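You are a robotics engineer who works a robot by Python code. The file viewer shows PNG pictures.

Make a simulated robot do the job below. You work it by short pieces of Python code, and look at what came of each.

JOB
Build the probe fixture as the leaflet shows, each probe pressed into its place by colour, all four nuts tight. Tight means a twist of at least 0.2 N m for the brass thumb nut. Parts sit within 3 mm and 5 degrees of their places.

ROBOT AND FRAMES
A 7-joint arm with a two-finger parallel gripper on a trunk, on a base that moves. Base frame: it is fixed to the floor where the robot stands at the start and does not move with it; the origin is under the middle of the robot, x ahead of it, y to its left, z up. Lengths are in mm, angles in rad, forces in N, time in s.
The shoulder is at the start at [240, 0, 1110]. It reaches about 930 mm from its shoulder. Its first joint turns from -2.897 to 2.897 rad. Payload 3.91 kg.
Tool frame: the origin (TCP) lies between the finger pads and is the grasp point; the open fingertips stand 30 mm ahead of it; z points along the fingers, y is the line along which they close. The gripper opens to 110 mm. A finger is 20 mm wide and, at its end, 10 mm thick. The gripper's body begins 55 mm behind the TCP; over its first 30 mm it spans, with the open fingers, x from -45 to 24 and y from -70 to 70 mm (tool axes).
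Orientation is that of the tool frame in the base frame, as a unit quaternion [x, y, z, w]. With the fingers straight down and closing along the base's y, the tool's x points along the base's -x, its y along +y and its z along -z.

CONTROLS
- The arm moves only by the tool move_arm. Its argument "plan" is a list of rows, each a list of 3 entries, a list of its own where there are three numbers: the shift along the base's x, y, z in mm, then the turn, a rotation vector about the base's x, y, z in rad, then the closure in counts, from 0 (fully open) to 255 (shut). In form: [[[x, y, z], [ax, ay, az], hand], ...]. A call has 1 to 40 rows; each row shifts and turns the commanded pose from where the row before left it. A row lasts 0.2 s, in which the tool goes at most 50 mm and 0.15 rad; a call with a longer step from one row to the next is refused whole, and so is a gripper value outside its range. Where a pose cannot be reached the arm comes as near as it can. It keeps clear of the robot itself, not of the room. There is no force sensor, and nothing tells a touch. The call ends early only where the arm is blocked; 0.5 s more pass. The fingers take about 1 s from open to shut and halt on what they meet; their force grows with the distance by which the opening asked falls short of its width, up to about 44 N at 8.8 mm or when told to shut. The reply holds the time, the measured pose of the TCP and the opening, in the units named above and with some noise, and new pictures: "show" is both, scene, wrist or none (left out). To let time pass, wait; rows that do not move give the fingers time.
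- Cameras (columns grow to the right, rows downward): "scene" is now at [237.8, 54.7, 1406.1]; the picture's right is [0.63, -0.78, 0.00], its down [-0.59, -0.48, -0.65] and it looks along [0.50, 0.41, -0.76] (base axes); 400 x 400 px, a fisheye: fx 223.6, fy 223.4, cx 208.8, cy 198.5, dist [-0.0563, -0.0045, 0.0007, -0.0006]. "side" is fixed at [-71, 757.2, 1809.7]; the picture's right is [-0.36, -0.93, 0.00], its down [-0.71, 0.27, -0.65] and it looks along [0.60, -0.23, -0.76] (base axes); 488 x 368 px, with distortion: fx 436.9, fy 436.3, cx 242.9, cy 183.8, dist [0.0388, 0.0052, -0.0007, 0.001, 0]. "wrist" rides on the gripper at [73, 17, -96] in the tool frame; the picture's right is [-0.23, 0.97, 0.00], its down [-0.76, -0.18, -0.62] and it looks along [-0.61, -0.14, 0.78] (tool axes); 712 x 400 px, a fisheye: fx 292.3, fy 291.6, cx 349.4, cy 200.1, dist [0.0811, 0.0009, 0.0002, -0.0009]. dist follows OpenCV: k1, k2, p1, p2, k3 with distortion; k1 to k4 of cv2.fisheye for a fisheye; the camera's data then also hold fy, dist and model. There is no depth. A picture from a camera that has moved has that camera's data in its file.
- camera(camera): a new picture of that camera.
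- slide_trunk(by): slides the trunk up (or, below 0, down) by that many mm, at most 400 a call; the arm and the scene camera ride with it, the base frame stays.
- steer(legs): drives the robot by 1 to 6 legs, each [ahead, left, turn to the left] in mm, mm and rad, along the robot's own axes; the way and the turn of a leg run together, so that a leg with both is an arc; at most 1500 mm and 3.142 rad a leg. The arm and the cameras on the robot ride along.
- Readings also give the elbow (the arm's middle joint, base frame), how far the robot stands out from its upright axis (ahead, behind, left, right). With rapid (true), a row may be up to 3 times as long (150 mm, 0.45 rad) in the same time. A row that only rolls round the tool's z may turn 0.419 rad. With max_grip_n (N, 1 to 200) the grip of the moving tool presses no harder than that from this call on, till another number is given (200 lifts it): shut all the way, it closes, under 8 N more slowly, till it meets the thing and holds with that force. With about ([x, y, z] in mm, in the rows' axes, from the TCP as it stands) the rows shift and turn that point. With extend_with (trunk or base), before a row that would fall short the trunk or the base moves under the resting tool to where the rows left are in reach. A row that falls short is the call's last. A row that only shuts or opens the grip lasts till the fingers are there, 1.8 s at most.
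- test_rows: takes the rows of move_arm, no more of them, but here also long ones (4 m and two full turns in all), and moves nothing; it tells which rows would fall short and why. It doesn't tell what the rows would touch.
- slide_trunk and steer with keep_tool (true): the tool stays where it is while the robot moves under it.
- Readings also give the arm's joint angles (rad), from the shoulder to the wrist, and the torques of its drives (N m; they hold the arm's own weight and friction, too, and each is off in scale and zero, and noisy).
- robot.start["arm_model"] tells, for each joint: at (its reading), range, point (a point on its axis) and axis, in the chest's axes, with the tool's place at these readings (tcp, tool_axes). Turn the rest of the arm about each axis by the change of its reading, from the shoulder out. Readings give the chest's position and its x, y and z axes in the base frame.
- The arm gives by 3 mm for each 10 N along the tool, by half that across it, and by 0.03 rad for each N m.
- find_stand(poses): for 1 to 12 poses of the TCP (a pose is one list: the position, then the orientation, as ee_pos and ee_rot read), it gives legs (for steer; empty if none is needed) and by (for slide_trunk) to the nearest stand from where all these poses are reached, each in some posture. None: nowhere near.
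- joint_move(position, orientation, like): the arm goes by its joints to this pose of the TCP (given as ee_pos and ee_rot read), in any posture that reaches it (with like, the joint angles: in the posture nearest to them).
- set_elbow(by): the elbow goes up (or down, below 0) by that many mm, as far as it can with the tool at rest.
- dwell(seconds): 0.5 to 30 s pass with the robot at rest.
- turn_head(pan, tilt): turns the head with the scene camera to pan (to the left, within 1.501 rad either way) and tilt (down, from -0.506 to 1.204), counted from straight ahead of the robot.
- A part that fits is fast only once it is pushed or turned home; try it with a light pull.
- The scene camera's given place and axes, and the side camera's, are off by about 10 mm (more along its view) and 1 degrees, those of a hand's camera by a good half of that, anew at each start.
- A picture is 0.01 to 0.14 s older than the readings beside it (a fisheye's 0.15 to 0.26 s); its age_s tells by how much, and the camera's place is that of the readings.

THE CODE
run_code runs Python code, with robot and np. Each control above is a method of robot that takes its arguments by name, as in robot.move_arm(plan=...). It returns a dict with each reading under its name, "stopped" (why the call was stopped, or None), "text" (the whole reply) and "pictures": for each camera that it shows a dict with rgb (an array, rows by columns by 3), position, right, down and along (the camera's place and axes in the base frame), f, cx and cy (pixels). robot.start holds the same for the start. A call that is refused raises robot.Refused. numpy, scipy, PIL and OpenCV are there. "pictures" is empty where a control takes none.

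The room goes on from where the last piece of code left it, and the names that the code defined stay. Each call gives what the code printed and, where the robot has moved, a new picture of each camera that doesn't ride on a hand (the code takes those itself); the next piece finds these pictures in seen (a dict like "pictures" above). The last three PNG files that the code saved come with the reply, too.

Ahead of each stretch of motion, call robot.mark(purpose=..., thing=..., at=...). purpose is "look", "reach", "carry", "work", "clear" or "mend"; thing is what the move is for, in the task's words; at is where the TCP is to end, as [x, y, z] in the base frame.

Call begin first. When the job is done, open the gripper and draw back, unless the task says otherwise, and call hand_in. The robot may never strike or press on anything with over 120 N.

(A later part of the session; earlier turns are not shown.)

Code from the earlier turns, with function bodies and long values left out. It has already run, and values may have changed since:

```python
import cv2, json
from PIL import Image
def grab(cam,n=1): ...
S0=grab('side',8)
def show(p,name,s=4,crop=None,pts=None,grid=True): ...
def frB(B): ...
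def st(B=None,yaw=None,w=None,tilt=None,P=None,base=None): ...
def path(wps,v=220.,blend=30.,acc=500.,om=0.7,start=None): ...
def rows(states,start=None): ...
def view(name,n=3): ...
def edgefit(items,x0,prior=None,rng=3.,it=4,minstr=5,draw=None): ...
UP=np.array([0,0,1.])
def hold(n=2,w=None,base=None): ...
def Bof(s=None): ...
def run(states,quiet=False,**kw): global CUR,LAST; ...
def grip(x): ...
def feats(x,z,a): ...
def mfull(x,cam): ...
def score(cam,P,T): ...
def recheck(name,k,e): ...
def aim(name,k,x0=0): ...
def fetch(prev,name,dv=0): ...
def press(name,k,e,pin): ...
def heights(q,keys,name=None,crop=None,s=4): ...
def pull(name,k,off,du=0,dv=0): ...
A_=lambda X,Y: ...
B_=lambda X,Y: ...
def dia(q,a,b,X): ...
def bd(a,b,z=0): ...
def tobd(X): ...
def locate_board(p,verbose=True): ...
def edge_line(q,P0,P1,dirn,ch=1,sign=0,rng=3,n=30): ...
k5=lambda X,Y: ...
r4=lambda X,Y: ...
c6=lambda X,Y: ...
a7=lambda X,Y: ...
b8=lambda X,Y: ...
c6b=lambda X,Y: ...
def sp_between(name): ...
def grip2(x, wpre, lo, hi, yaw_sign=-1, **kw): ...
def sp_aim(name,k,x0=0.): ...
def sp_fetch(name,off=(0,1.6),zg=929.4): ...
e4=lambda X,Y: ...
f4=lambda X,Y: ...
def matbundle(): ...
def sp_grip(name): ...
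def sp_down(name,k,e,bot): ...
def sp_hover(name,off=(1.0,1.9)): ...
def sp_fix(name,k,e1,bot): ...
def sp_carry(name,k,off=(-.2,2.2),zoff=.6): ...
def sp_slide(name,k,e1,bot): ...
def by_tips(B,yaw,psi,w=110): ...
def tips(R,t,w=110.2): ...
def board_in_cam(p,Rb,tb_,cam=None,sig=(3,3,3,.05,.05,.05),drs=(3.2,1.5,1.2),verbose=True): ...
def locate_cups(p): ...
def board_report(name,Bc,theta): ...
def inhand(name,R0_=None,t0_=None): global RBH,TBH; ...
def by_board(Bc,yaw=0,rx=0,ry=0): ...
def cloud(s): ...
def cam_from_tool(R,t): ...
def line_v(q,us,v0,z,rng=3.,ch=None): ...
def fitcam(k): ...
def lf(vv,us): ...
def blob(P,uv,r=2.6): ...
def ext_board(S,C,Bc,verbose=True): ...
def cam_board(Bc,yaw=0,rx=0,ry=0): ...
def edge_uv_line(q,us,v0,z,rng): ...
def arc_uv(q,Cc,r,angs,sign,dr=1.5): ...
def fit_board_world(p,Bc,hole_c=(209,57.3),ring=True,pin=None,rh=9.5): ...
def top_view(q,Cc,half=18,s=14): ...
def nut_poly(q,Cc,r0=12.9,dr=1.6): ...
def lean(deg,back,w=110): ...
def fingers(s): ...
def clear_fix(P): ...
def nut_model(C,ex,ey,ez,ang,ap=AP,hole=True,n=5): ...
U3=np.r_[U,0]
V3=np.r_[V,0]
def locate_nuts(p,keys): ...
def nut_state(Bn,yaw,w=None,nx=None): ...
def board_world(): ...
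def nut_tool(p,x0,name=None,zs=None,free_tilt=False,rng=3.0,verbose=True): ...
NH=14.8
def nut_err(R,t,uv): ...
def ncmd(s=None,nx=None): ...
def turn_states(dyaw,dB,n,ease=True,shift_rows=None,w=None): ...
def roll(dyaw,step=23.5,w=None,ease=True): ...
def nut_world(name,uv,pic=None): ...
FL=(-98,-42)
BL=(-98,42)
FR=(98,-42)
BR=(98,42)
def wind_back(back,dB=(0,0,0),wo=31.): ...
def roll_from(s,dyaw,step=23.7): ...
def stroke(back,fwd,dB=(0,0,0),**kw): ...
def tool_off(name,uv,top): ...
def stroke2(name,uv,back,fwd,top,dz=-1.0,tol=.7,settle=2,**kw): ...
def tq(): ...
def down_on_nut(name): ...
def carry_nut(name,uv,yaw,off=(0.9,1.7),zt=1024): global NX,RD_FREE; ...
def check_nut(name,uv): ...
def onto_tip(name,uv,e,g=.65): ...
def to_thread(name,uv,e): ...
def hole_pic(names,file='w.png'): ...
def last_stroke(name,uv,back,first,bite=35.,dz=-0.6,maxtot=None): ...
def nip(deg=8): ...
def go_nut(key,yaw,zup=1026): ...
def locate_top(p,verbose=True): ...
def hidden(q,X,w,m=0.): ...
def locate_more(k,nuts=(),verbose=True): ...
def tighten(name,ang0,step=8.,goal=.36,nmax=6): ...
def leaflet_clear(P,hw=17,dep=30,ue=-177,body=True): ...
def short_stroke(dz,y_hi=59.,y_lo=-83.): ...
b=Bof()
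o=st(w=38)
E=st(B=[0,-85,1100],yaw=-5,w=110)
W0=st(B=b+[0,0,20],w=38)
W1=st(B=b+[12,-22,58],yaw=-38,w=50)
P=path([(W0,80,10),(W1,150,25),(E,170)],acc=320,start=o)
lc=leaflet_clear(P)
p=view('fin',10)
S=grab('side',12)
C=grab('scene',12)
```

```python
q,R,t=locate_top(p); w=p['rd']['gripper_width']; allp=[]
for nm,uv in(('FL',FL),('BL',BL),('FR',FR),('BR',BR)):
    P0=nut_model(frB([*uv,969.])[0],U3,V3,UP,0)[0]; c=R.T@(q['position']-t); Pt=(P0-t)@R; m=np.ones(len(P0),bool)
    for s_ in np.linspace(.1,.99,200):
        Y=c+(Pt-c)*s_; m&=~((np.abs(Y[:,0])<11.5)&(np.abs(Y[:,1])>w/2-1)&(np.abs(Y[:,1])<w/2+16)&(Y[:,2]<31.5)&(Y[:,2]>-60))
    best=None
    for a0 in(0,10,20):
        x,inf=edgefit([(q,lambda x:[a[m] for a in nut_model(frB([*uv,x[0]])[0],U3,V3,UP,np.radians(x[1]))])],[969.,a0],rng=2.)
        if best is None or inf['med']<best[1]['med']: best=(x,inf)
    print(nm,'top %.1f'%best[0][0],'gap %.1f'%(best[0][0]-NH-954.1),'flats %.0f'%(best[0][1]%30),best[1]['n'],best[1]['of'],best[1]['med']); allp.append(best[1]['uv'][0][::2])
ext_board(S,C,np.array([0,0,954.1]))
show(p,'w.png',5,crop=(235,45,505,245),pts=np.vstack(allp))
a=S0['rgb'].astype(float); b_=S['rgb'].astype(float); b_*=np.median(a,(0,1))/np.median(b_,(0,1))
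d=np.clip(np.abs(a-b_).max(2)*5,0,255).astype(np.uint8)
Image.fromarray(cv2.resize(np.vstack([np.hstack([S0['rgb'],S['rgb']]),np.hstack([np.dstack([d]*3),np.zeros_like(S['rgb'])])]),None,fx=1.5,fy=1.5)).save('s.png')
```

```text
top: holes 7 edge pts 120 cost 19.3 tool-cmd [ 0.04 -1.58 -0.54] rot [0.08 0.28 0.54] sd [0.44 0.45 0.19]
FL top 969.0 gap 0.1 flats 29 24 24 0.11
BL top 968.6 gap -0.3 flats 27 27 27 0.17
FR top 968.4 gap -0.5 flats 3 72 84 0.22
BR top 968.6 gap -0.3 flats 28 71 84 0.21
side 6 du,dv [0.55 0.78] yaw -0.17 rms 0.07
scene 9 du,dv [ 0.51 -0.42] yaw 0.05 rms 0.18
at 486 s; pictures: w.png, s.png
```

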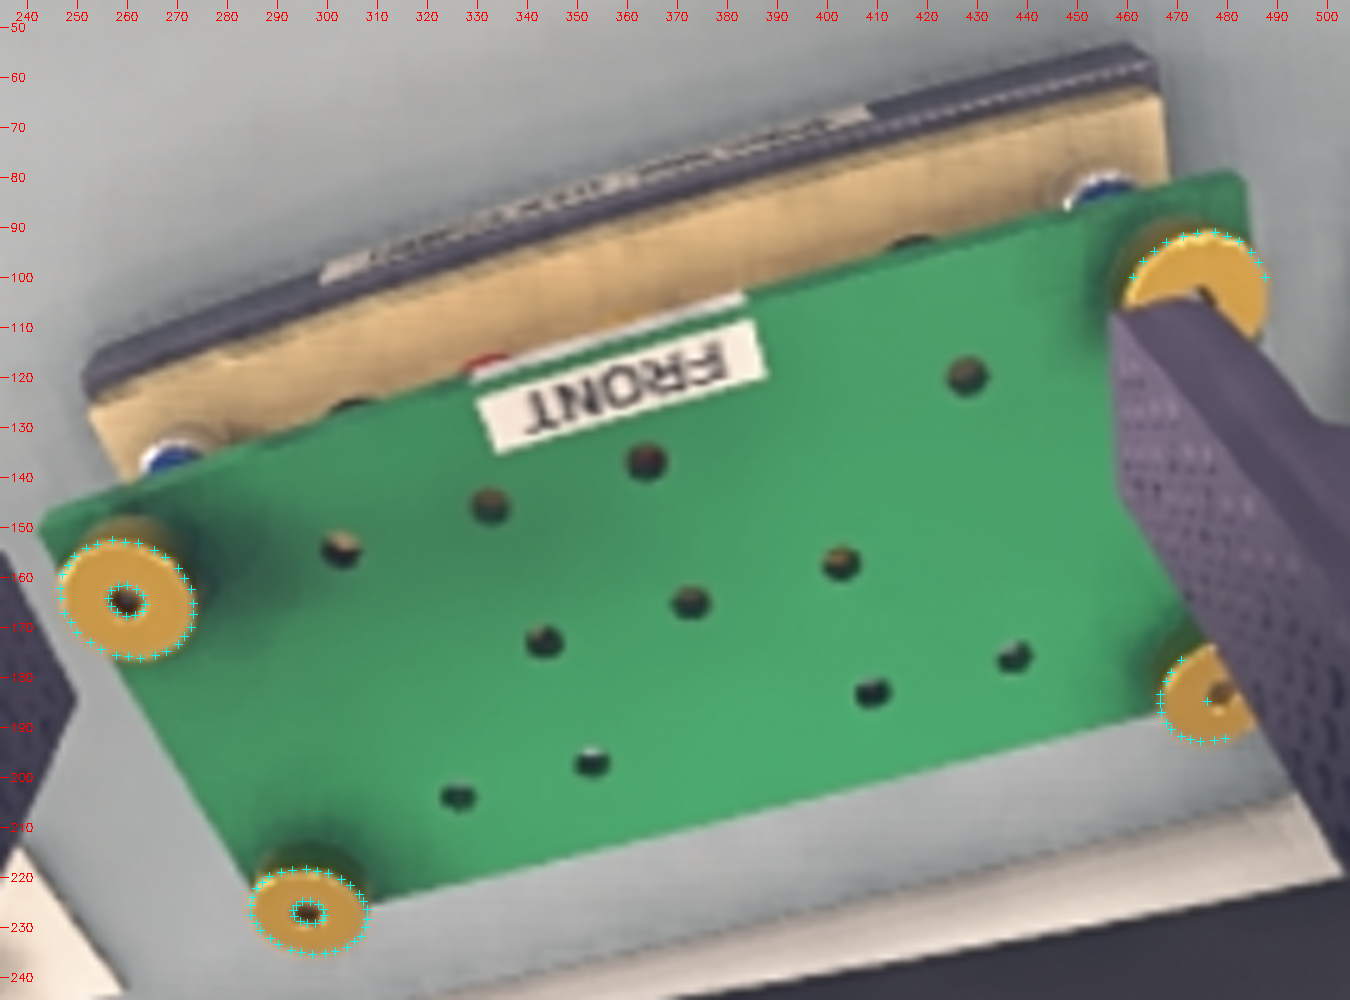

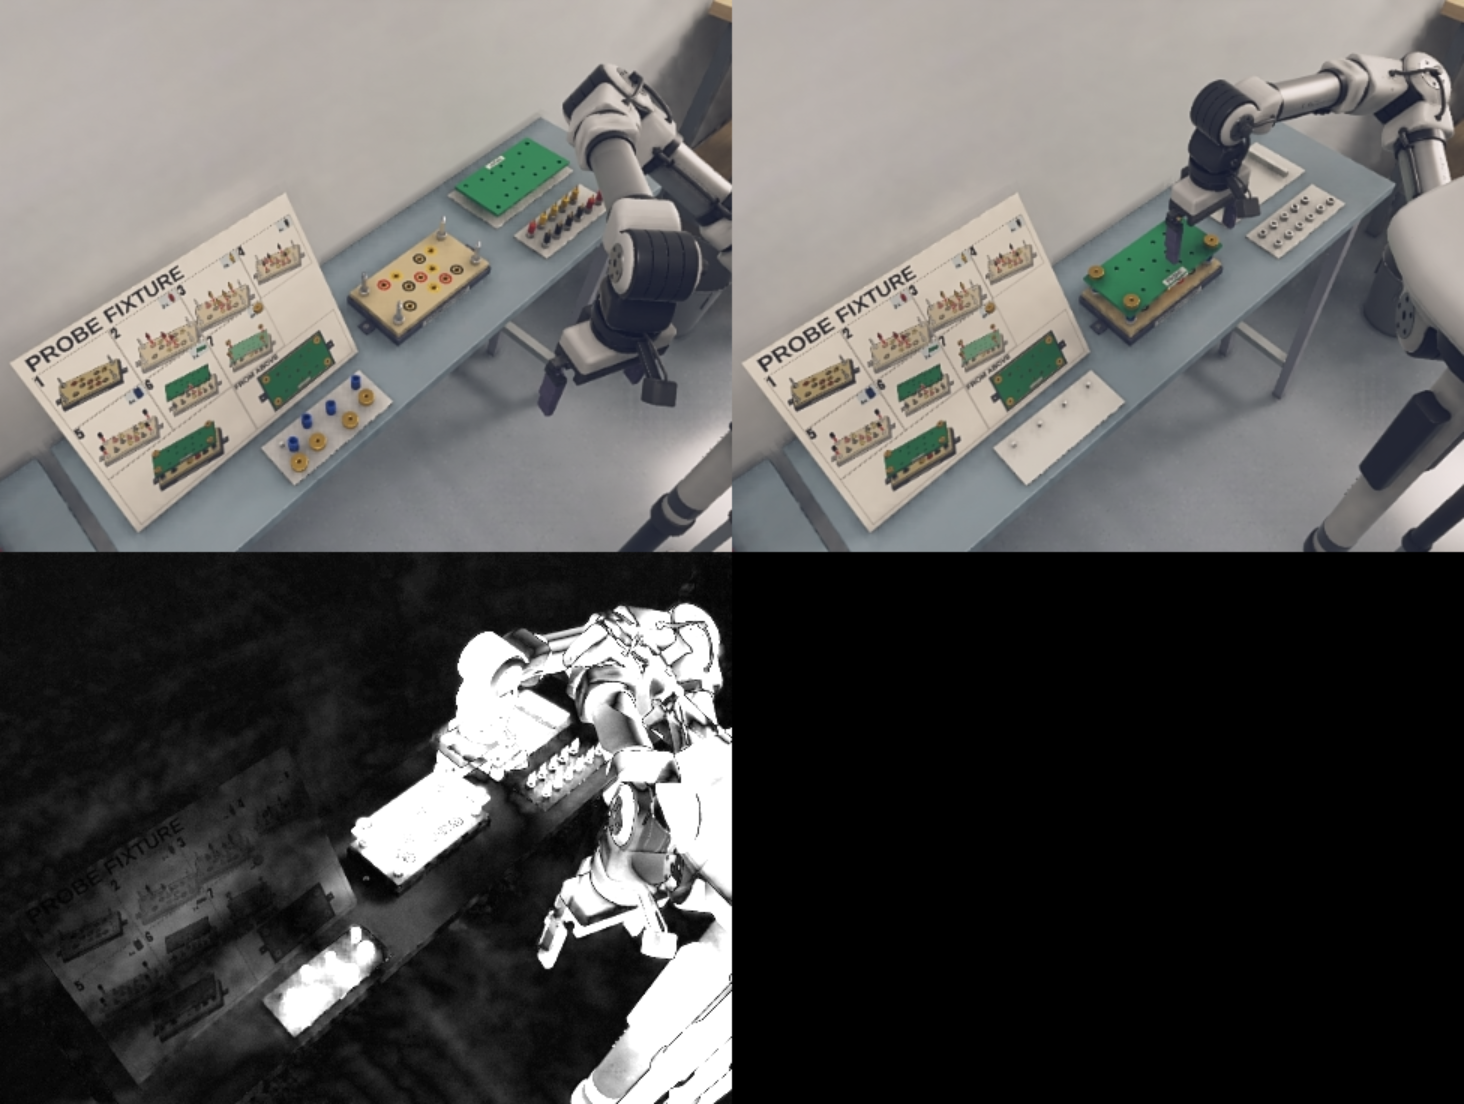

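Request:
hand_in()

```text
Handed in.
```

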